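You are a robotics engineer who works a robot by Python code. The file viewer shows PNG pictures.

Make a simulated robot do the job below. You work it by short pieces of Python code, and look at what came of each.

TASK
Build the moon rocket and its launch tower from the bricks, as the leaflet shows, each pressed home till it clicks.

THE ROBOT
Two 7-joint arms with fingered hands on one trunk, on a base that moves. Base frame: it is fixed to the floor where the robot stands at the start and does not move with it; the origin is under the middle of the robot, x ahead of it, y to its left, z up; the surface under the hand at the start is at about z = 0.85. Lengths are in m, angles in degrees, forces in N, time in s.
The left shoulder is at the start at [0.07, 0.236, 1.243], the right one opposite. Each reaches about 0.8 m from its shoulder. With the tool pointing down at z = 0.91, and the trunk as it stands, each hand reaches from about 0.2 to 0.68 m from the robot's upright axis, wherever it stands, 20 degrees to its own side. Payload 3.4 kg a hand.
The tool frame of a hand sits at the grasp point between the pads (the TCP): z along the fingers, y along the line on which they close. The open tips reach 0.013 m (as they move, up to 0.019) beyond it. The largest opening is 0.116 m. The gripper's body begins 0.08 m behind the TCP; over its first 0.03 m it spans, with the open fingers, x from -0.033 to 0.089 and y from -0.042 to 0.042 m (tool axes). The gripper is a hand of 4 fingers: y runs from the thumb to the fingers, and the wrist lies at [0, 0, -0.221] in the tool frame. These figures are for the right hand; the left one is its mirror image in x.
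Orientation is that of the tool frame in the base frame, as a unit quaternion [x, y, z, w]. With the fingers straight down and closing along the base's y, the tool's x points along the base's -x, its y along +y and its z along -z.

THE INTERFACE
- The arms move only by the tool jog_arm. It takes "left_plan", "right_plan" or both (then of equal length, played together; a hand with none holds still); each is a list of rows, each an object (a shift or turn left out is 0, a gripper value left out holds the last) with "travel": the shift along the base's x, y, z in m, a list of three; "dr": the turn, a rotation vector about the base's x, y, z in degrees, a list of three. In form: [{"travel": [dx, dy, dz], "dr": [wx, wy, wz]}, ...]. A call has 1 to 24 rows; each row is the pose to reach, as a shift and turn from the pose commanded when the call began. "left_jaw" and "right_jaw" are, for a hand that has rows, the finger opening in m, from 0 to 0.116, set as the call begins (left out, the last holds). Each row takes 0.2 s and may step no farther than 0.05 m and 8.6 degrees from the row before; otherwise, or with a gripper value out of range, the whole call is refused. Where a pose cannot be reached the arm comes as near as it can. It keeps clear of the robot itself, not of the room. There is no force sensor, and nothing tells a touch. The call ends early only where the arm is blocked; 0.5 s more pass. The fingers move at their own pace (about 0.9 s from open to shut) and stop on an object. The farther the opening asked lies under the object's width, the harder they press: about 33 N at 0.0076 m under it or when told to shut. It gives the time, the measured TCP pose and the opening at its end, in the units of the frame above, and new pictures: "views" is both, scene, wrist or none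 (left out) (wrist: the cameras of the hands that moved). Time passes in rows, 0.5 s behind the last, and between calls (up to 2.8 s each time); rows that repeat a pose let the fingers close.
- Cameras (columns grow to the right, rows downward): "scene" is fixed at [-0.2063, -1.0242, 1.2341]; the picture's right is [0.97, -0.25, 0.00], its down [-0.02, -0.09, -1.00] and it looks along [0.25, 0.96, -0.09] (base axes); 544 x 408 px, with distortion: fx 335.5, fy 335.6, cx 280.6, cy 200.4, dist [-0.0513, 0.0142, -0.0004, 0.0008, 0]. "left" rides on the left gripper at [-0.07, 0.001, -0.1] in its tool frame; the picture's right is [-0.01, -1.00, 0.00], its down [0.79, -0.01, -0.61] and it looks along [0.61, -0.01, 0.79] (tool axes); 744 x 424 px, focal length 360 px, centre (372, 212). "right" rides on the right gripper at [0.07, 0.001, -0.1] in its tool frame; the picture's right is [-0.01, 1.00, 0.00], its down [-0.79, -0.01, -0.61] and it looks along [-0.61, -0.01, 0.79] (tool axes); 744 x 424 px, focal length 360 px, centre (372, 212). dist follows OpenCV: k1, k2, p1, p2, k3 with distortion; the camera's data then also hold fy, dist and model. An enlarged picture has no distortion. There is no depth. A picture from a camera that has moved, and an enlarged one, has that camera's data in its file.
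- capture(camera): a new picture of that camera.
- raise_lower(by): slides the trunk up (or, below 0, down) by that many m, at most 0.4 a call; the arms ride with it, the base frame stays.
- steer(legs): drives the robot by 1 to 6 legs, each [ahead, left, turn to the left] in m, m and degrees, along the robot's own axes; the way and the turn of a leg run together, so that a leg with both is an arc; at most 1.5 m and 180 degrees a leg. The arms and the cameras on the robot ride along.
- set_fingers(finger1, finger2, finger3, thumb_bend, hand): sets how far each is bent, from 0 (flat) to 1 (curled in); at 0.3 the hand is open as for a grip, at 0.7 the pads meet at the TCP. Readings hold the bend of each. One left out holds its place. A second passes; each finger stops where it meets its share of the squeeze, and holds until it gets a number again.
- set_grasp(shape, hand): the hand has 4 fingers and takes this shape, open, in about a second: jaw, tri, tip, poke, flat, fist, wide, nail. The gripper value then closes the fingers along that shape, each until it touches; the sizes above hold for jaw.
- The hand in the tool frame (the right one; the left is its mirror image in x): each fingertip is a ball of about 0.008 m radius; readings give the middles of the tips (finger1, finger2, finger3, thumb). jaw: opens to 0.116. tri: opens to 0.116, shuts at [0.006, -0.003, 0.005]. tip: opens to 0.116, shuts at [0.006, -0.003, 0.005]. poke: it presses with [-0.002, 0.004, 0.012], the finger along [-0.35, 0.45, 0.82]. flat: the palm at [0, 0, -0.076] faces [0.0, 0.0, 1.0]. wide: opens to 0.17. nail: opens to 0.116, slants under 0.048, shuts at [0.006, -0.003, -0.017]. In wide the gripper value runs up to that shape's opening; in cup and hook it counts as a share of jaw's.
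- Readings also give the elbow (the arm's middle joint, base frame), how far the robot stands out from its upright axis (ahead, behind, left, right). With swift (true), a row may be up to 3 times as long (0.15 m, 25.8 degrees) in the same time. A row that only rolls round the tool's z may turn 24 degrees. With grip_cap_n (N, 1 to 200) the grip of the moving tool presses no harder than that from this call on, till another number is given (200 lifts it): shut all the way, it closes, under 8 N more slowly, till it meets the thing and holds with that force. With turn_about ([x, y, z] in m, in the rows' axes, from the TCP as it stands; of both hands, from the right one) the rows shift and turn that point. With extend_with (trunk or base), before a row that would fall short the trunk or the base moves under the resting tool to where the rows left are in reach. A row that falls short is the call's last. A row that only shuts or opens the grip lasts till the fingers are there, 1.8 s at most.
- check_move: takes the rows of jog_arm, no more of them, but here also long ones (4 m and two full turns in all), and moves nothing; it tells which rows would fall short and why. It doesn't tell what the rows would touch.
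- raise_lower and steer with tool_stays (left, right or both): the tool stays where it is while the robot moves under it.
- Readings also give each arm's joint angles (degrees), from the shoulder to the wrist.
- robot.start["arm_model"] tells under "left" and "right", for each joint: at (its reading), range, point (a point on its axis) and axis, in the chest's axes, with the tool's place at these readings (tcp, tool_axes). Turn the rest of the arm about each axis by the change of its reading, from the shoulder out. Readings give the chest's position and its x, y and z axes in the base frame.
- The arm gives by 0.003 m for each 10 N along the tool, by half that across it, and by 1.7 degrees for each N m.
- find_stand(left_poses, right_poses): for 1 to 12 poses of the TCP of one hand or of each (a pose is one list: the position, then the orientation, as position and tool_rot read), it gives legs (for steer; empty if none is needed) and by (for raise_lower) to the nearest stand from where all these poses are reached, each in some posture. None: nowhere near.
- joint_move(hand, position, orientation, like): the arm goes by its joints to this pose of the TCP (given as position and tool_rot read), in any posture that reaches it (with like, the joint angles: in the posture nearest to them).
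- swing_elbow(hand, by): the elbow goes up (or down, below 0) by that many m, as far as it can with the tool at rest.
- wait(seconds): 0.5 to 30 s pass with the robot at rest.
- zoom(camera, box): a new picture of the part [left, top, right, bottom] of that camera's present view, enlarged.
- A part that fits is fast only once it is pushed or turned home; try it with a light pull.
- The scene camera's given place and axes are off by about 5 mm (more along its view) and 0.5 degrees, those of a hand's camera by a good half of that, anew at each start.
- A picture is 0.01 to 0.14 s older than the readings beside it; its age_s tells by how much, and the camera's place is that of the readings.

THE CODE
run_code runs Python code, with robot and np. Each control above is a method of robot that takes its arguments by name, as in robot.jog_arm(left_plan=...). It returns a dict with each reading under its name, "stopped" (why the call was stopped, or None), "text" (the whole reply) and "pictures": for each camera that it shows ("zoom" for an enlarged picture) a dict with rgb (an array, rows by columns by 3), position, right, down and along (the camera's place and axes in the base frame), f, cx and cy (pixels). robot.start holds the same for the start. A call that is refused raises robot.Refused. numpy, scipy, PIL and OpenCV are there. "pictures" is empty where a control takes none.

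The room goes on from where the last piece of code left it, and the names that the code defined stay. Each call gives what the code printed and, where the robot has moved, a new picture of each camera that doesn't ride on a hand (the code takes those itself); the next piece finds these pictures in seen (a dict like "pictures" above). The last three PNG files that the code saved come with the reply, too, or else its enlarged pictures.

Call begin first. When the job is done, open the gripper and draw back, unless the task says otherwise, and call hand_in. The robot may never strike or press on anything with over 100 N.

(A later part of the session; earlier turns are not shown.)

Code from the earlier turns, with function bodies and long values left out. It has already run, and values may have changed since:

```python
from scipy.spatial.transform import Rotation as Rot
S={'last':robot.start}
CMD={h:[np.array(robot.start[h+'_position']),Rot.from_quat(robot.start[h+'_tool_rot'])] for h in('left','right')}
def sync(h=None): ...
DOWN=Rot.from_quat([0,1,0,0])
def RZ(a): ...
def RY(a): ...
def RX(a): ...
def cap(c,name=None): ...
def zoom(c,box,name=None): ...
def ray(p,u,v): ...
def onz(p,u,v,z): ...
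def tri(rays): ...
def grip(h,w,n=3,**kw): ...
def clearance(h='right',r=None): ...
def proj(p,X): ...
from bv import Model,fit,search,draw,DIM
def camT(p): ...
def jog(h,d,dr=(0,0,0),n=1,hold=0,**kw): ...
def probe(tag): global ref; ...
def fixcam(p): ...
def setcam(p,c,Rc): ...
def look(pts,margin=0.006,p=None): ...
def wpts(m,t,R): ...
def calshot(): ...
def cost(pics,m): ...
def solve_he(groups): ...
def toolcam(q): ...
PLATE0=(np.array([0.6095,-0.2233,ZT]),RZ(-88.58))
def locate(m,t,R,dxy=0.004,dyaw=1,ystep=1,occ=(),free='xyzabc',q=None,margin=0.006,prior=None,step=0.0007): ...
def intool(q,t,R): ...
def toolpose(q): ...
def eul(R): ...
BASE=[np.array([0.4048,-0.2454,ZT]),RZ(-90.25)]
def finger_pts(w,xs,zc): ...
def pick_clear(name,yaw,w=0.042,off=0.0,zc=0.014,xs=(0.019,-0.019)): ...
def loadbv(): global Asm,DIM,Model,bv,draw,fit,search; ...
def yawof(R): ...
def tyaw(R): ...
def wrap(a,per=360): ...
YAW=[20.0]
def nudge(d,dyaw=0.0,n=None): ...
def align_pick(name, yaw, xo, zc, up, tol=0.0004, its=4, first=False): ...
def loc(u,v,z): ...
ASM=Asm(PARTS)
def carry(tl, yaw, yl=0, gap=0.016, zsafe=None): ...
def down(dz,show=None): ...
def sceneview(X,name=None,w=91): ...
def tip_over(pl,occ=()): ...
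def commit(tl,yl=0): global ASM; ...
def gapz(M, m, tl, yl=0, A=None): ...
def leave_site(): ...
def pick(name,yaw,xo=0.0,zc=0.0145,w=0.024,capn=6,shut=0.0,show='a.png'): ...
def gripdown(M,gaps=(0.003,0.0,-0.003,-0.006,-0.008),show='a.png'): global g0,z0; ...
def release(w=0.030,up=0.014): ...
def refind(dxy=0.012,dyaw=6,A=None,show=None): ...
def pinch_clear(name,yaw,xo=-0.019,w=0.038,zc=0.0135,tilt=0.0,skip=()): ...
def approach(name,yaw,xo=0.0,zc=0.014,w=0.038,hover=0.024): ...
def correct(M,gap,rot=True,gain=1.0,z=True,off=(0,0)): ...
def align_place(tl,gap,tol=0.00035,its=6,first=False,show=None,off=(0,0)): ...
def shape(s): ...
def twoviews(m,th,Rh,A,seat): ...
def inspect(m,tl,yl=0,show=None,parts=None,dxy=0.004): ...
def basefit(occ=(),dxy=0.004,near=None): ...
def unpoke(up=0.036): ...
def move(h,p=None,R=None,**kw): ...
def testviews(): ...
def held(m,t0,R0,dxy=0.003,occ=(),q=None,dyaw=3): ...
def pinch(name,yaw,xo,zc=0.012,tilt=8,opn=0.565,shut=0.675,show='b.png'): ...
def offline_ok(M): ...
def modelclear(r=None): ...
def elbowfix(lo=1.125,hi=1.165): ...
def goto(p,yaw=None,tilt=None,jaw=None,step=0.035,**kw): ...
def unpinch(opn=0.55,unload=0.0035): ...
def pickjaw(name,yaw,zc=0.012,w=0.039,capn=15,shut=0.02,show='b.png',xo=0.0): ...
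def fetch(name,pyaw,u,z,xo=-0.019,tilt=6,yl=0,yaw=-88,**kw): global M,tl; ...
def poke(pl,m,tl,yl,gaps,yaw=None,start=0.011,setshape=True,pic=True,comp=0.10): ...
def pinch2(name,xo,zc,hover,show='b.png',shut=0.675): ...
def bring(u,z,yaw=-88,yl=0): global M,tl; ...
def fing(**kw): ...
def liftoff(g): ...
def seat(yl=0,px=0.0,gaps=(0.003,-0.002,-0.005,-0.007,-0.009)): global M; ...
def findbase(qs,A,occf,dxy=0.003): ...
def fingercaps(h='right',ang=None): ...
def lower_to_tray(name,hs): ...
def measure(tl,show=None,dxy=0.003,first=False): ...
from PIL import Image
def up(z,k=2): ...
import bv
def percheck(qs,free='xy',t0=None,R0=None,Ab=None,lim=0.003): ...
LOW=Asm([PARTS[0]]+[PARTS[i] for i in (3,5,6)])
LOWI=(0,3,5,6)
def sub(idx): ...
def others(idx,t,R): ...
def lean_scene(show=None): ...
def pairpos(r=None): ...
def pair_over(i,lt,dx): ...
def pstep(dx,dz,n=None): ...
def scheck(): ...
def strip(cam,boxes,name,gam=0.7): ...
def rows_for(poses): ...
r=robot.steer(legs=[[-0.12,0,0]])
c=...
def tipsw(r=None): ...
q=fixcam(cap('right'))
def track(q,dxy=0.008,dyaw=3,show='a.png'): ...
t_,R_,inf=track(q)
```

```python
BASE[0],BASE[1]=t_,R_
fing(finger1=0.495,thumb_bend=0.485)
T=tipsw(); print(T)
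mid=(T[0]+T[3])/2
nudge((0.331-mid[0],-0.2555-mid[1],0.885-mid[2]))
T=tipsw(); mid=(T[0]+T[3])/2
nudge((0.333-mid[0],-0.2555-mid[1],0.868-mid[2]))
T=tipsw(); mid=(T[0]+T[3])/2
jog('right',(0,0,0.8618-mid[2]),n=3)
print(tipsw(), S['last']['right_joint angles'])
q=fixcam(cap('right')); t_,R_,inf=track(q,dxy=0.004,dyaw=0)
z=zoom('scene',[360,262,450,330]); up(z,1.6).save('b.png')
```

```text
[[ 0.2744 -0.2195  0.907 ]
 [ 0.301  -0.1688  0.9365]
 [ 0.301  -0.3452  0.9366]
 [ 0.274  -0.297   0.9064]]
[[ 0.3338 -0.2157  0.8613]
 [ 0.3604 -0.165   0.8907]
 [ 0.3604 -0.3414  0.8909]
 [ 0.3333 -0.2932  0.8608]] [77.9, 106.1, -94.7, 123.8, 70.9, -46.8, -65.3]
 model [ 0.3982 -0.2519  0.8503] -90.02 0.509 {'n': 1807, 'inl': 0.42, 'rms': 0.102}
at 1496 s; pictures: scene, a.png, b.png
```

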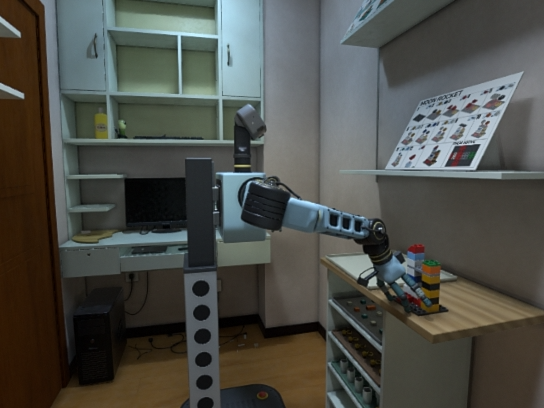

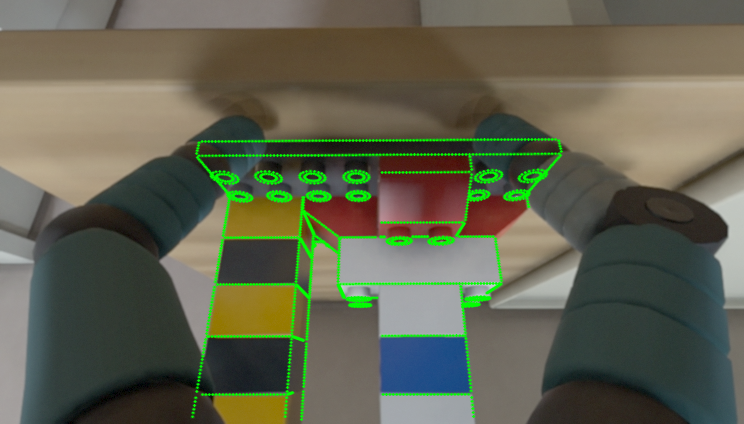

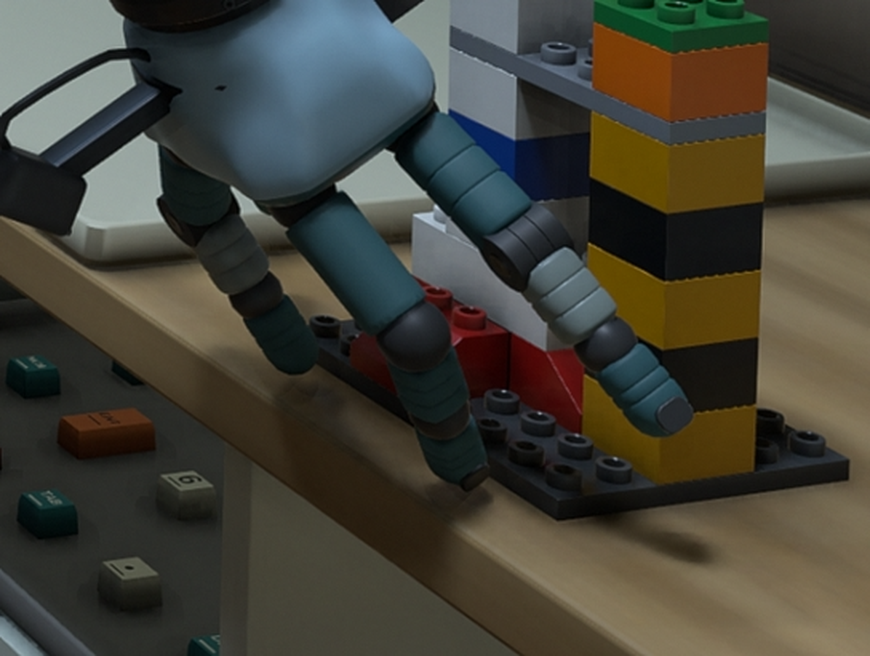

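```python
jog('right',(0.012,0,0),n=6)
jog('right',(0.028,0.0038,0),n=8)
T=tipsw(); print(T[[0,3]])
BASE[0]=np.array([(T[0,0]+T[3,0])/2+0.0065+0.048,-0.2519+0.0038,0.8503])
q=fixcam(cap('right')); t_,R_,inf=track(q,dxy=0.006,dyaw=3); BASE[0],BASE[1]=t_,R_
z=zoom('scene',[360,240,470,322]); up(z,1.6).save('b.png')
```

```text
[[ 0.3724 -0.2127  0.8632]
 [ 0.3725 -0.291   0.8629]]
 model [ 0.4242 -0.2503  0.85  ] -91.24 0.52 {'n': 1780, 'inl': 0.44, 'rms': 0.106}
at 1500 s; pictures: scene, a.png, b.png
```

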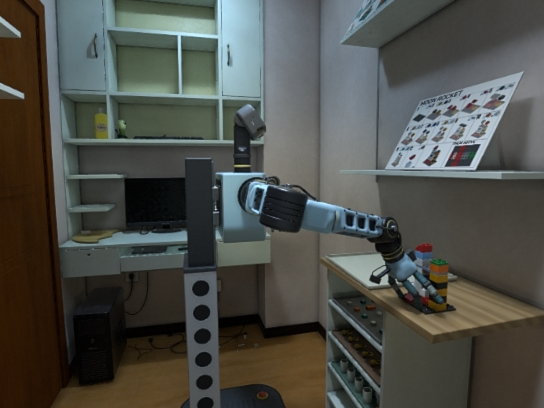

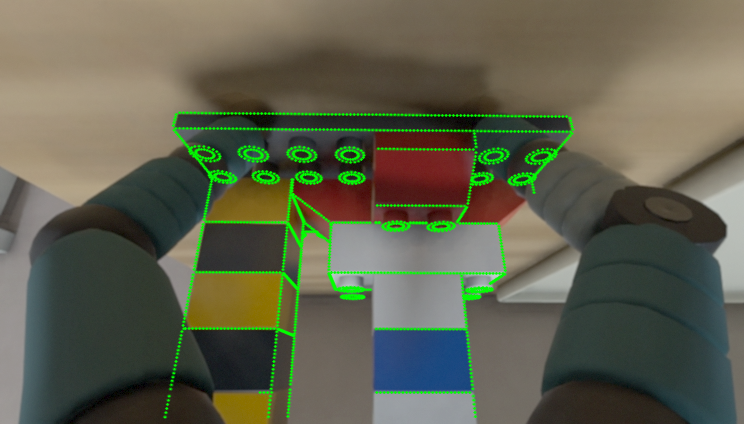

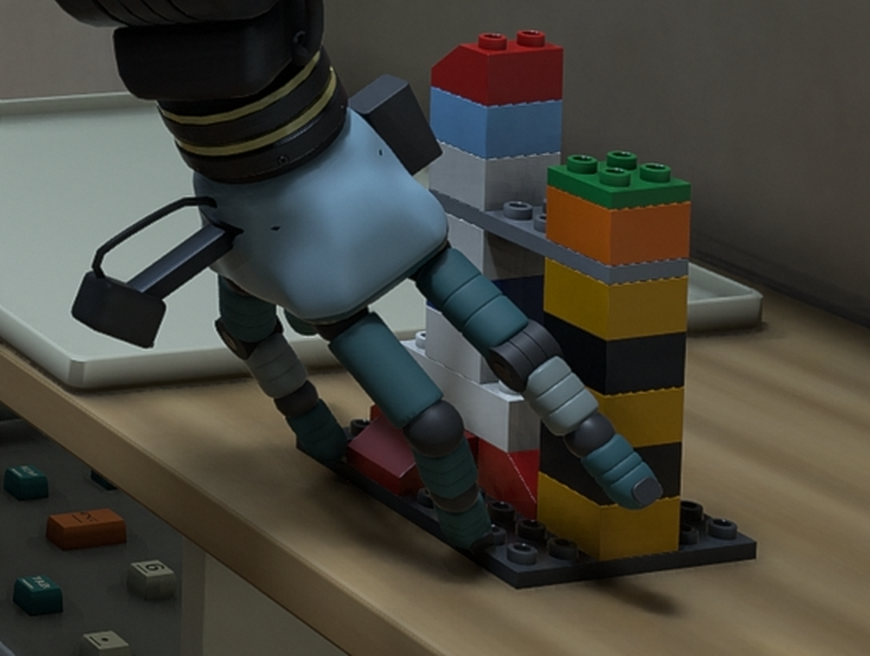

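```python
print(PLATE0 if not isinstance(PLATE0,(list,tuple)) else PLATE0[0])
jog('right',(0.004,0.0006,-0.0008),n=2)
jog('right',(0.096,0.0145,0),dr=(0,0,1.3),n=16); YAW[0]+=1.3
T=tipsw(); print(T[[0,3]], S['last']['right_joint angles'], clearance())
BASE[0]=BASE[0]+[0.1,0.0151,0]; BASE[1]=RZ(1.3)*BASE[1]
q=fixcam(cap('right')); t_,R_,inf=track(q,dxy=0.008,dyaw=3); BASE[0],BASE[1]=t_,R_
z=zoom('scene',[370,225,490,315]); up(z,1.6).save('b.png')
```

```text
[ 0.6095 -0.2233  0.851 ]
[[ 0.4721 -0.1937  0.8614]
 [ 0.4757 -0.2745  0.8626]] [81.9, 77.1, -94.4, 96.0, 75.2, -49.8, -66.7] 0.132
 model [ 0.5306 -0.2273  0.8508] -84.29 0.27 {'n': 1871, 'inl': 0.19, 'rms': 0.103}
at 1505 s; pictures: scene, a.png, b.png
```

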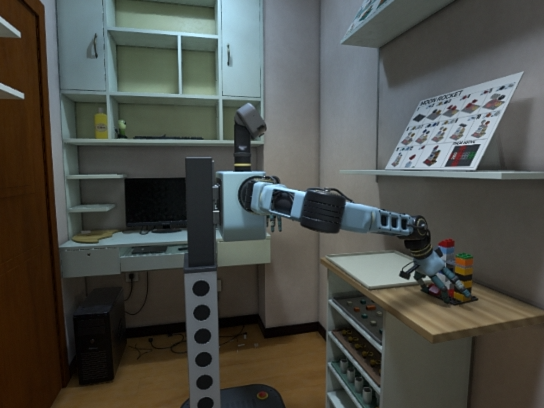

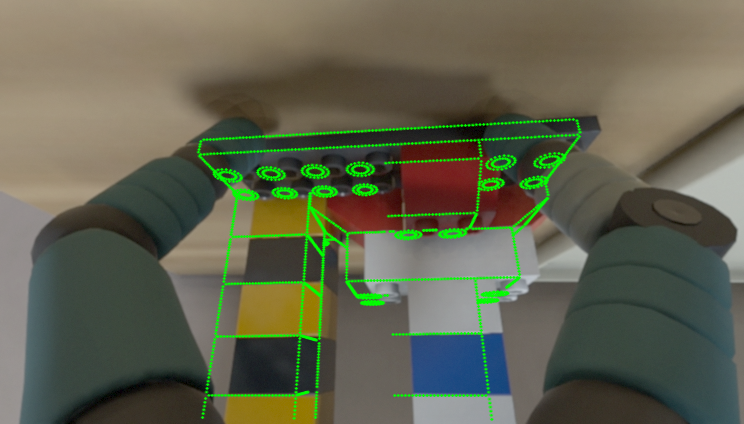

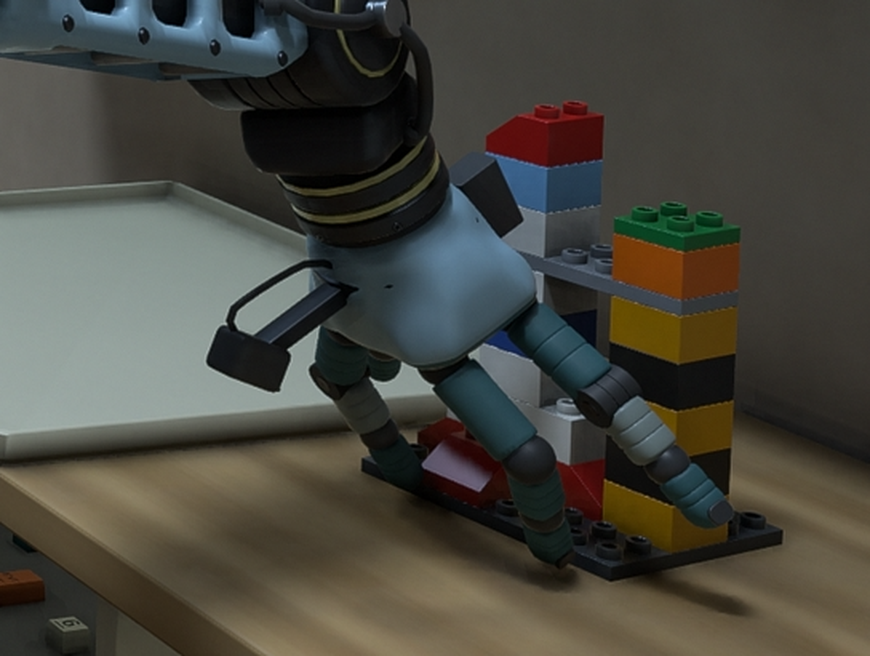

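```python
BASE[0]=t_+[0,0.005,0]; BASE[1]=RZ(-83)
t_,R_,inf=track(q,dxy=0.01,dyaw=6); BASE[0],BASE[1]=t_,R_
print('tips in plate frame',np.round(R_.inv().apply(tipsw()-t_)*1000,1))
```

```text
model [ 0.5299 -0.2201  0.8508] -83.14 0.521 {'n': 1830, 'inl': 0.44, 'rms': 0.102}
tips in plate frame [[-33.1 -54.2  10.6]
 [-78.  -22.9  40.9]
 [ 97.6 -39.8  40.7]
 [ 47.5 -60.3  11.8]]
at 1505 s; pictures: a.png
```

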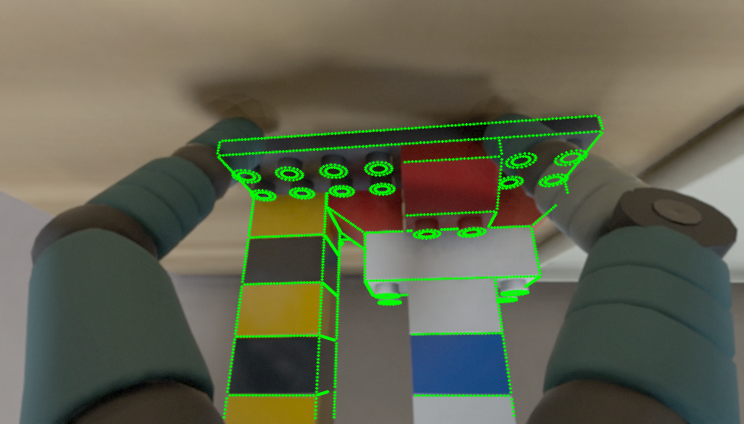

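```python
for k in range(2):
    rem=0.6095-BASE[0][0]; dx=rem/2 if k==0 else rem-0.001
    jog('right',(dx,(-0.2233-BASE[0][1])*(0.5 if k==0 else 1),-0.0005 if k==0 else 0),n=10)
    BASE[0]=BASE[0]+[dx,0,0]
    q=fixcam(cap('right')); t_,R_,inf=track(q,dxy=0.012,dyaw=7.5); 
    print('tips in plate frame',np.round(R_.inv().apply(tipsw()-t_)*1000,1)[[0,3]].tolist(),clearance())
    if inf['inl']<0.33: break
    BASE[0],BASE[1]=t_,R_
z=zoom('scene',[390,220,510,310]); up(z,1.6).save('b.png')
```

```text
model [ 0.565 -0.23   0.851] -89.34 0.497 {'n': 1794, 'inl': 0.42, 'rms': 0.104}
tips in plate frame [[-35.0, -53.4, 11.8], [45.8, -53.2, 12.6]] 0.11
 model [ 0.6204 -0.2232  0.8511] -80.31 0.258 {'n': 1917, 'inl': 0.12, 'rms': 0.112}
tips in plate frame [[-41.9, -59.0, 8.3], [36.6, -69.8, 9.3]] 0.098
at 1512 s; pictures: scene, a.png, b.png
```

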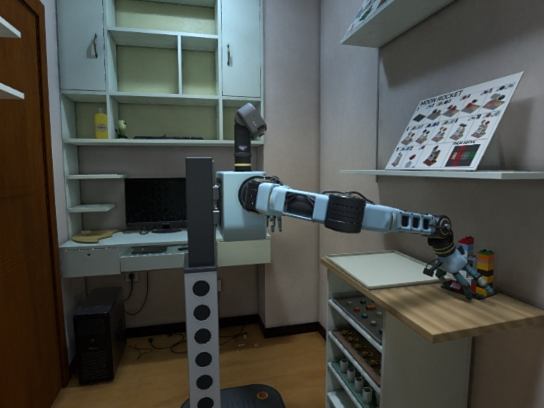

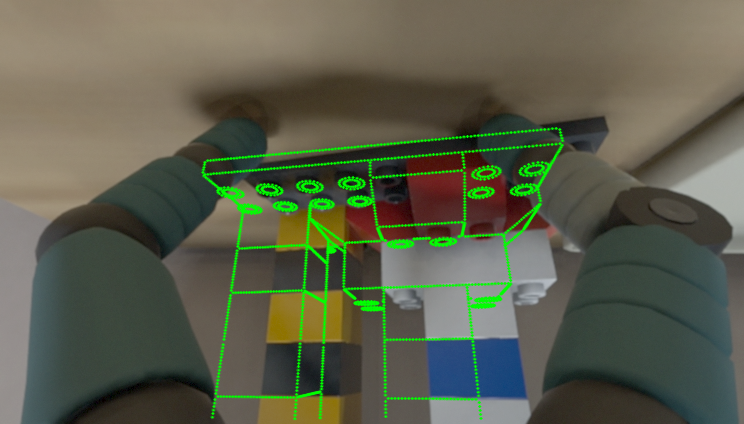

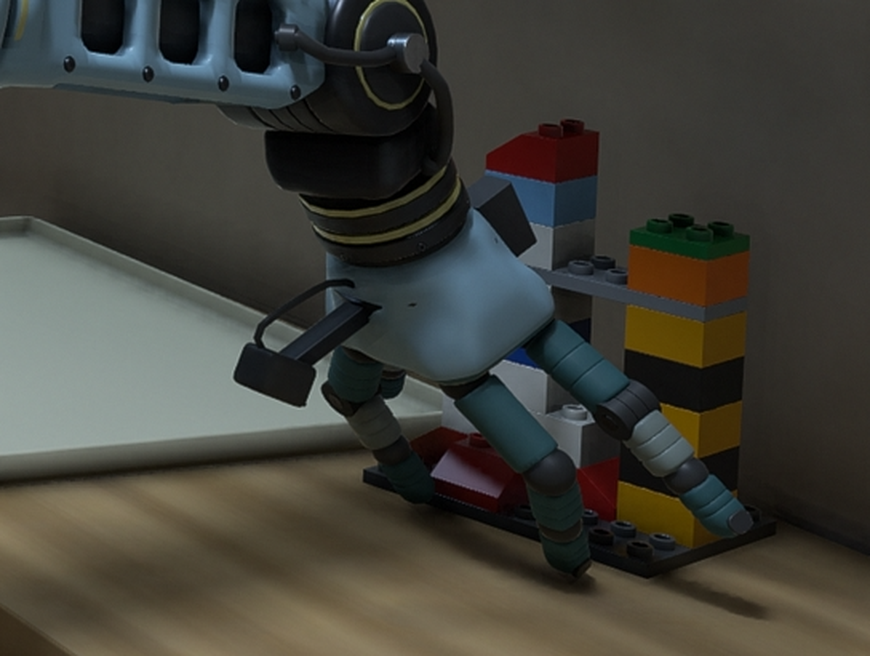

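```python
jog('right',(-0.012,0,0.004),n=4)
jog('right',(-0.03,0,0.02),n=4)
q=fixcam(cap('right'))
BASE[0]=np.array([0.618,-0.208,0.851]); BASE[1]=RZ(-79)
t_,R_,inf=track(q,dxy=0.012,dyaw=7.5)
print(np.round(R_.apply([[a*0.064,b*0.048,0] for a in(-1,1) for b in(-1,1)])+t_,4))
z=zoom('scene',[420,225,520,300]); up(z,1.6).save('b.png')
```

```text
model [ 0.6193 -0.2061  0.8498] -75.98 0.541 {'n': 2078, 'inl': 0.46, 'rms': 0.106}
[[ 0.5572 -0.1557  0.8498]
 [ 0.6504 -0.1324  0.8498]
 [ 0.5882 -0.2799  0.8498]
 [ 0.6814 -0.2566  0.8498]]
at 1514 s; pictures: scene, a.png, b.png
```

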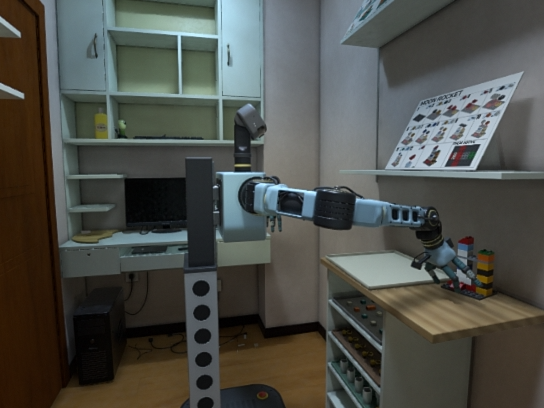

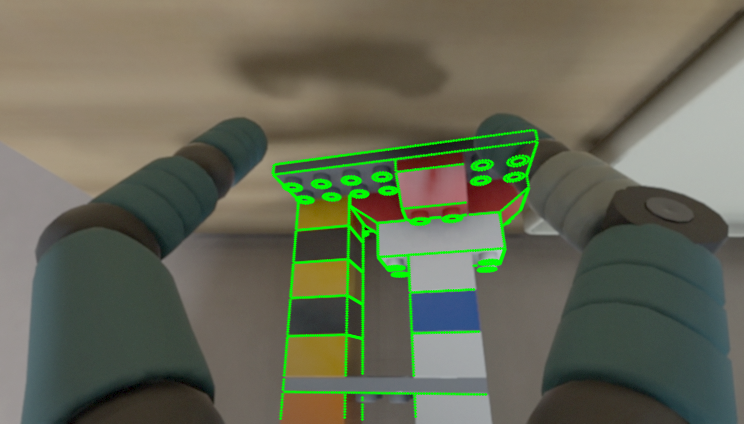

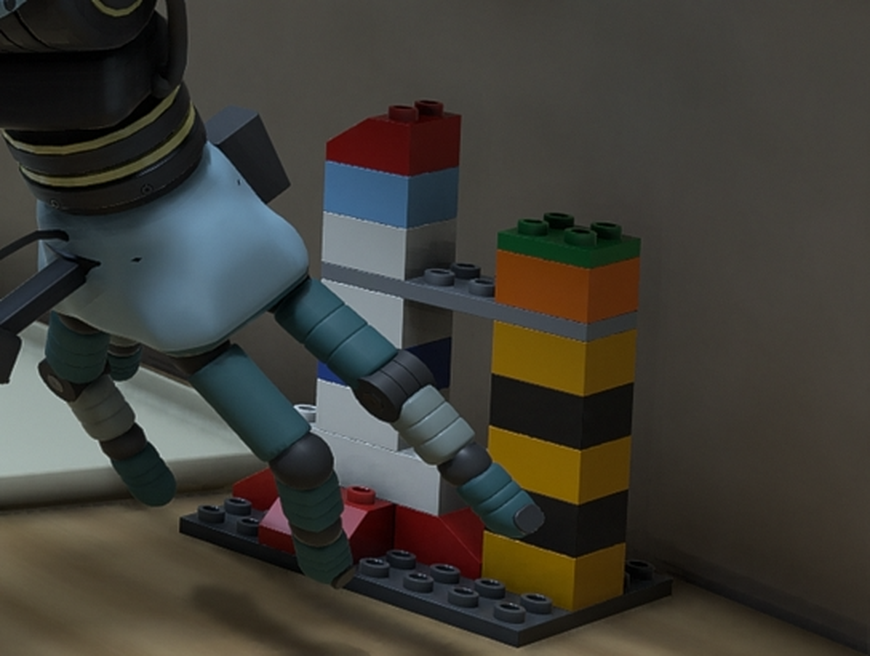

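```python
BASE[0],BASE[1]=t_,R_
jog('right',(-0.02,0.012,0.035),n=4)
shape('jaw')
q=fixcam(cap('right')); t_,R_,inf=track(q,dxy=0.004,dyaw=1.5,show=None)
t2,R2,inf=fit(q,LOW,t_,R_,occ=others(LOWI,t_,R_)); print('plate free',t2,eul(R2),inf)
uv=bv.proj(q,wpts(ASM,t_,R_)); print(uv.min(0),uv.max(0))
cx=(uv[:,0].min()+uv[:,0].max())/2; y0=uv[:,1].min()-8
strip('right',[[cx-125,y0,cx+125,y0+142],[cx-125,y0+130,cx+125,min(y0+272,423)]],'a.png')
a=robot.start['pictures']['scene']['rgb']; b=cap('scene')['rgb']
im=np.vstack([a[225:345,310:544],b[225:345,310:544]]); Image.fromarray(im).resize((936,960),Image.LANCZOS).save('b.png')
```

```text
model [ 0.6188 -0.2085  0.8501] -75.83 0.584 {'n': 2401, 'inl': 0.46, 'rms': 0.105}
plate free [ 0.6191 -0.2084  0.8498] [ -0.12   0.03 -75.73] {'n': 1093, 'inl': 0.48, 'rms': 0.1}
[267.8194  98.9833] [486.7084 453.9348]
at 1516 s; pictures: scene, a.png, b.png
```

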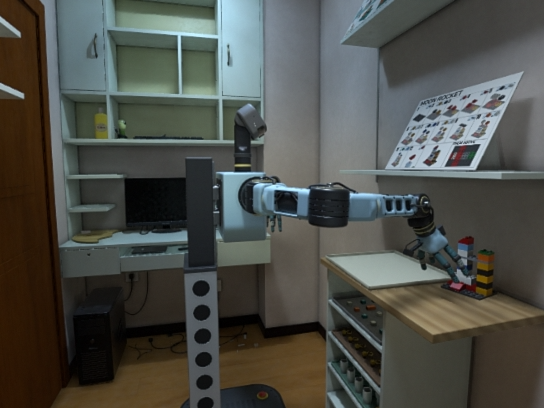

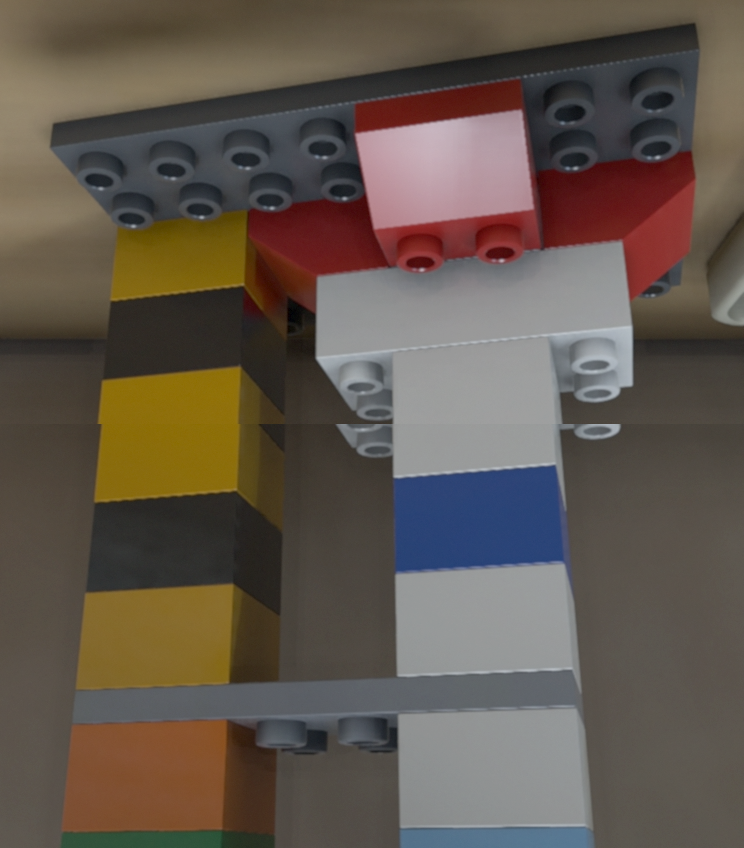

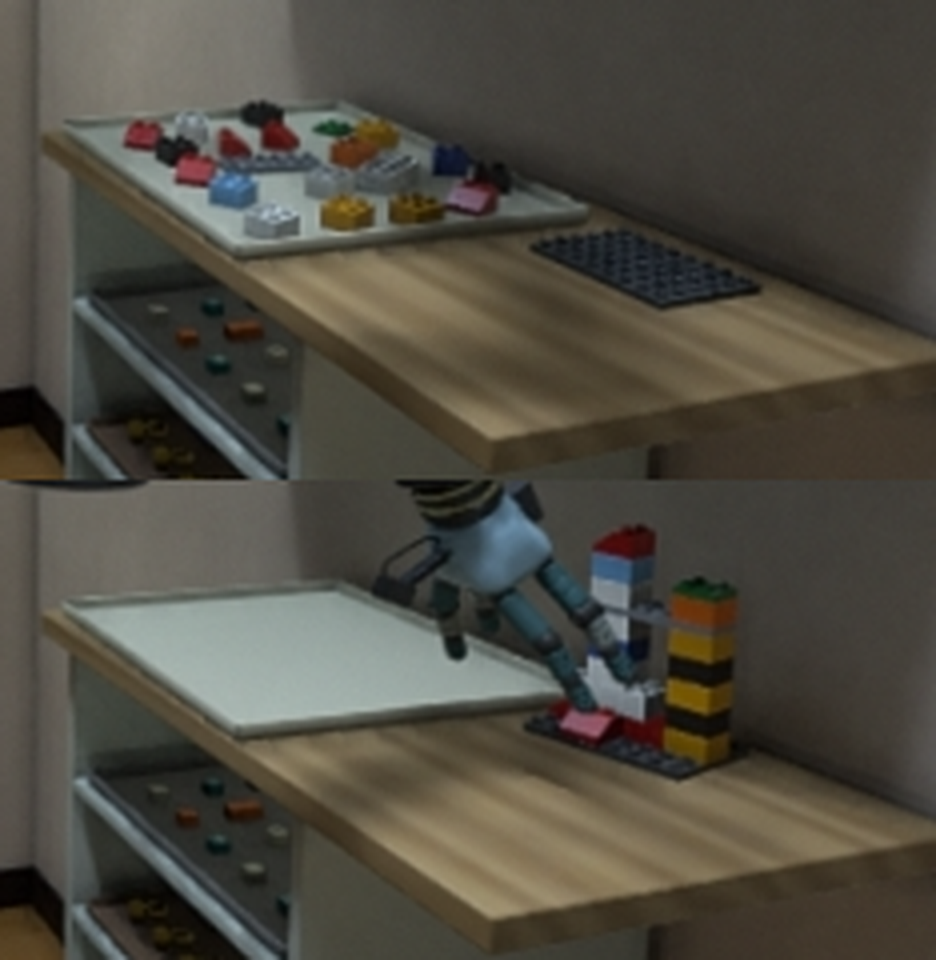

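```python
p=CMD['right'][0].copy()
goto((0.40,p[1],0.95),tilt=-25)
goto((0.28,-0.22,1.0),yaw=0,tilt=-15)
print(S['last']['right_position'],S['last']['right_grip_width'],S['last']['left_grip_width'])
robot.wait(seconds=1.5)
z=zoom('scene',[425,228,515,305]); im=np.array(up(z,1.8)).astype(float); Image.fromarray((255*(im/255)**0.8).astype(np.uint8)).save('a.png')
z=zoom('scene',[385,68,530,175]); up(z,2).save('b.png')
```

```text
[0.2785, -0.2192, 1.0005] 0.1154 0.116
at 1522 s; pictures: scene, a.png, b.png
```

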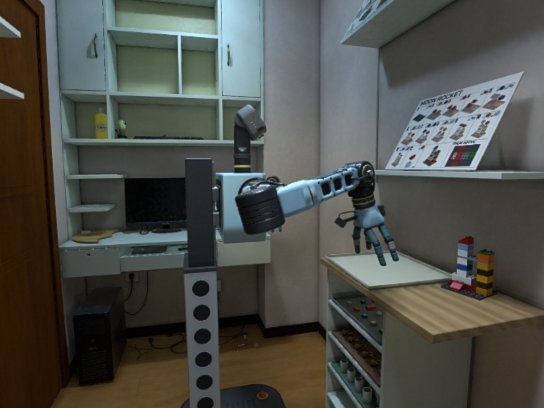

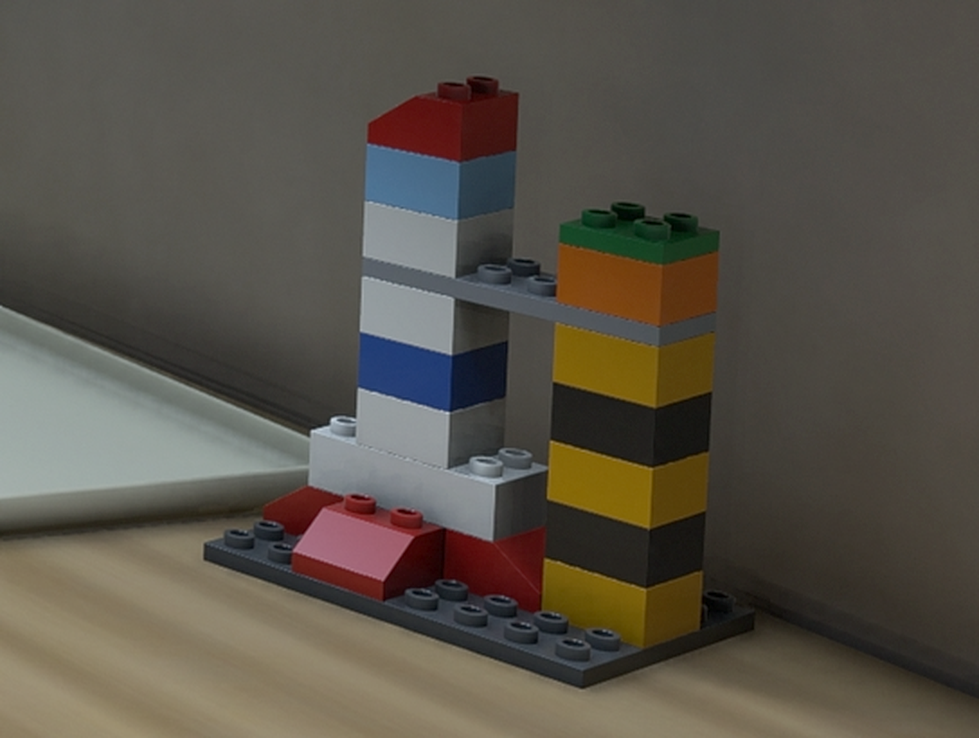

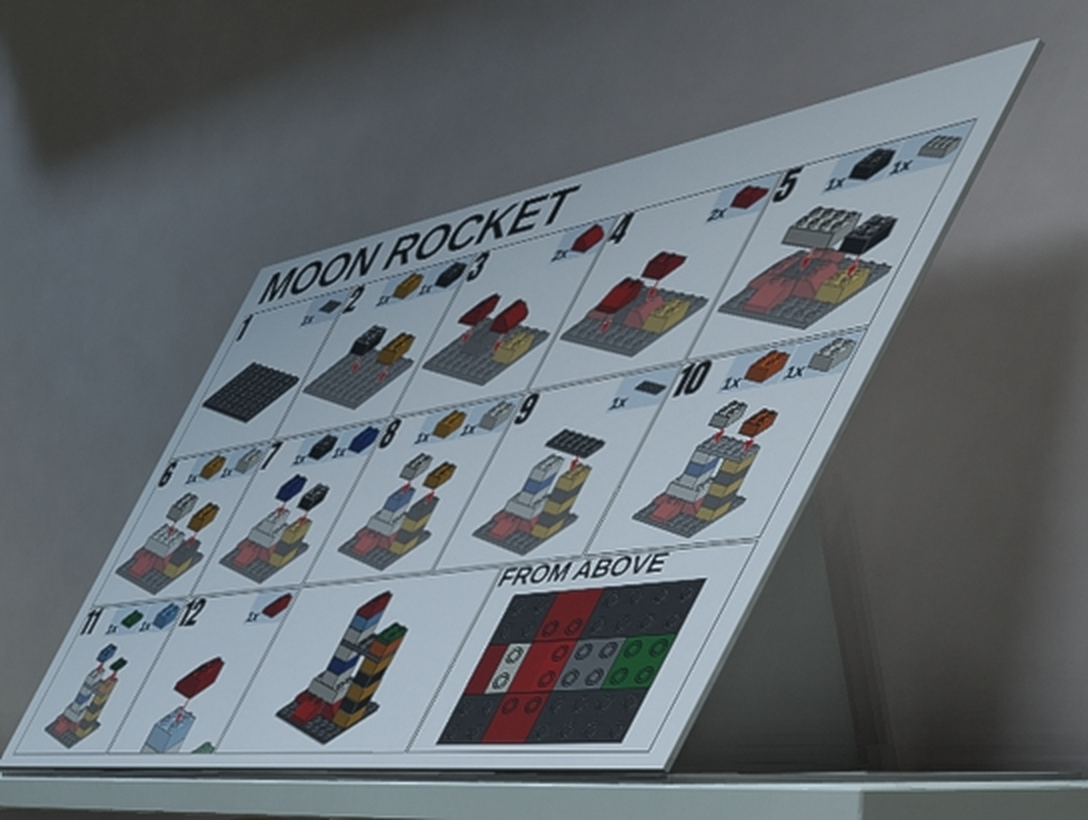

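Request:
hand_in()

```text
Handed in.
```

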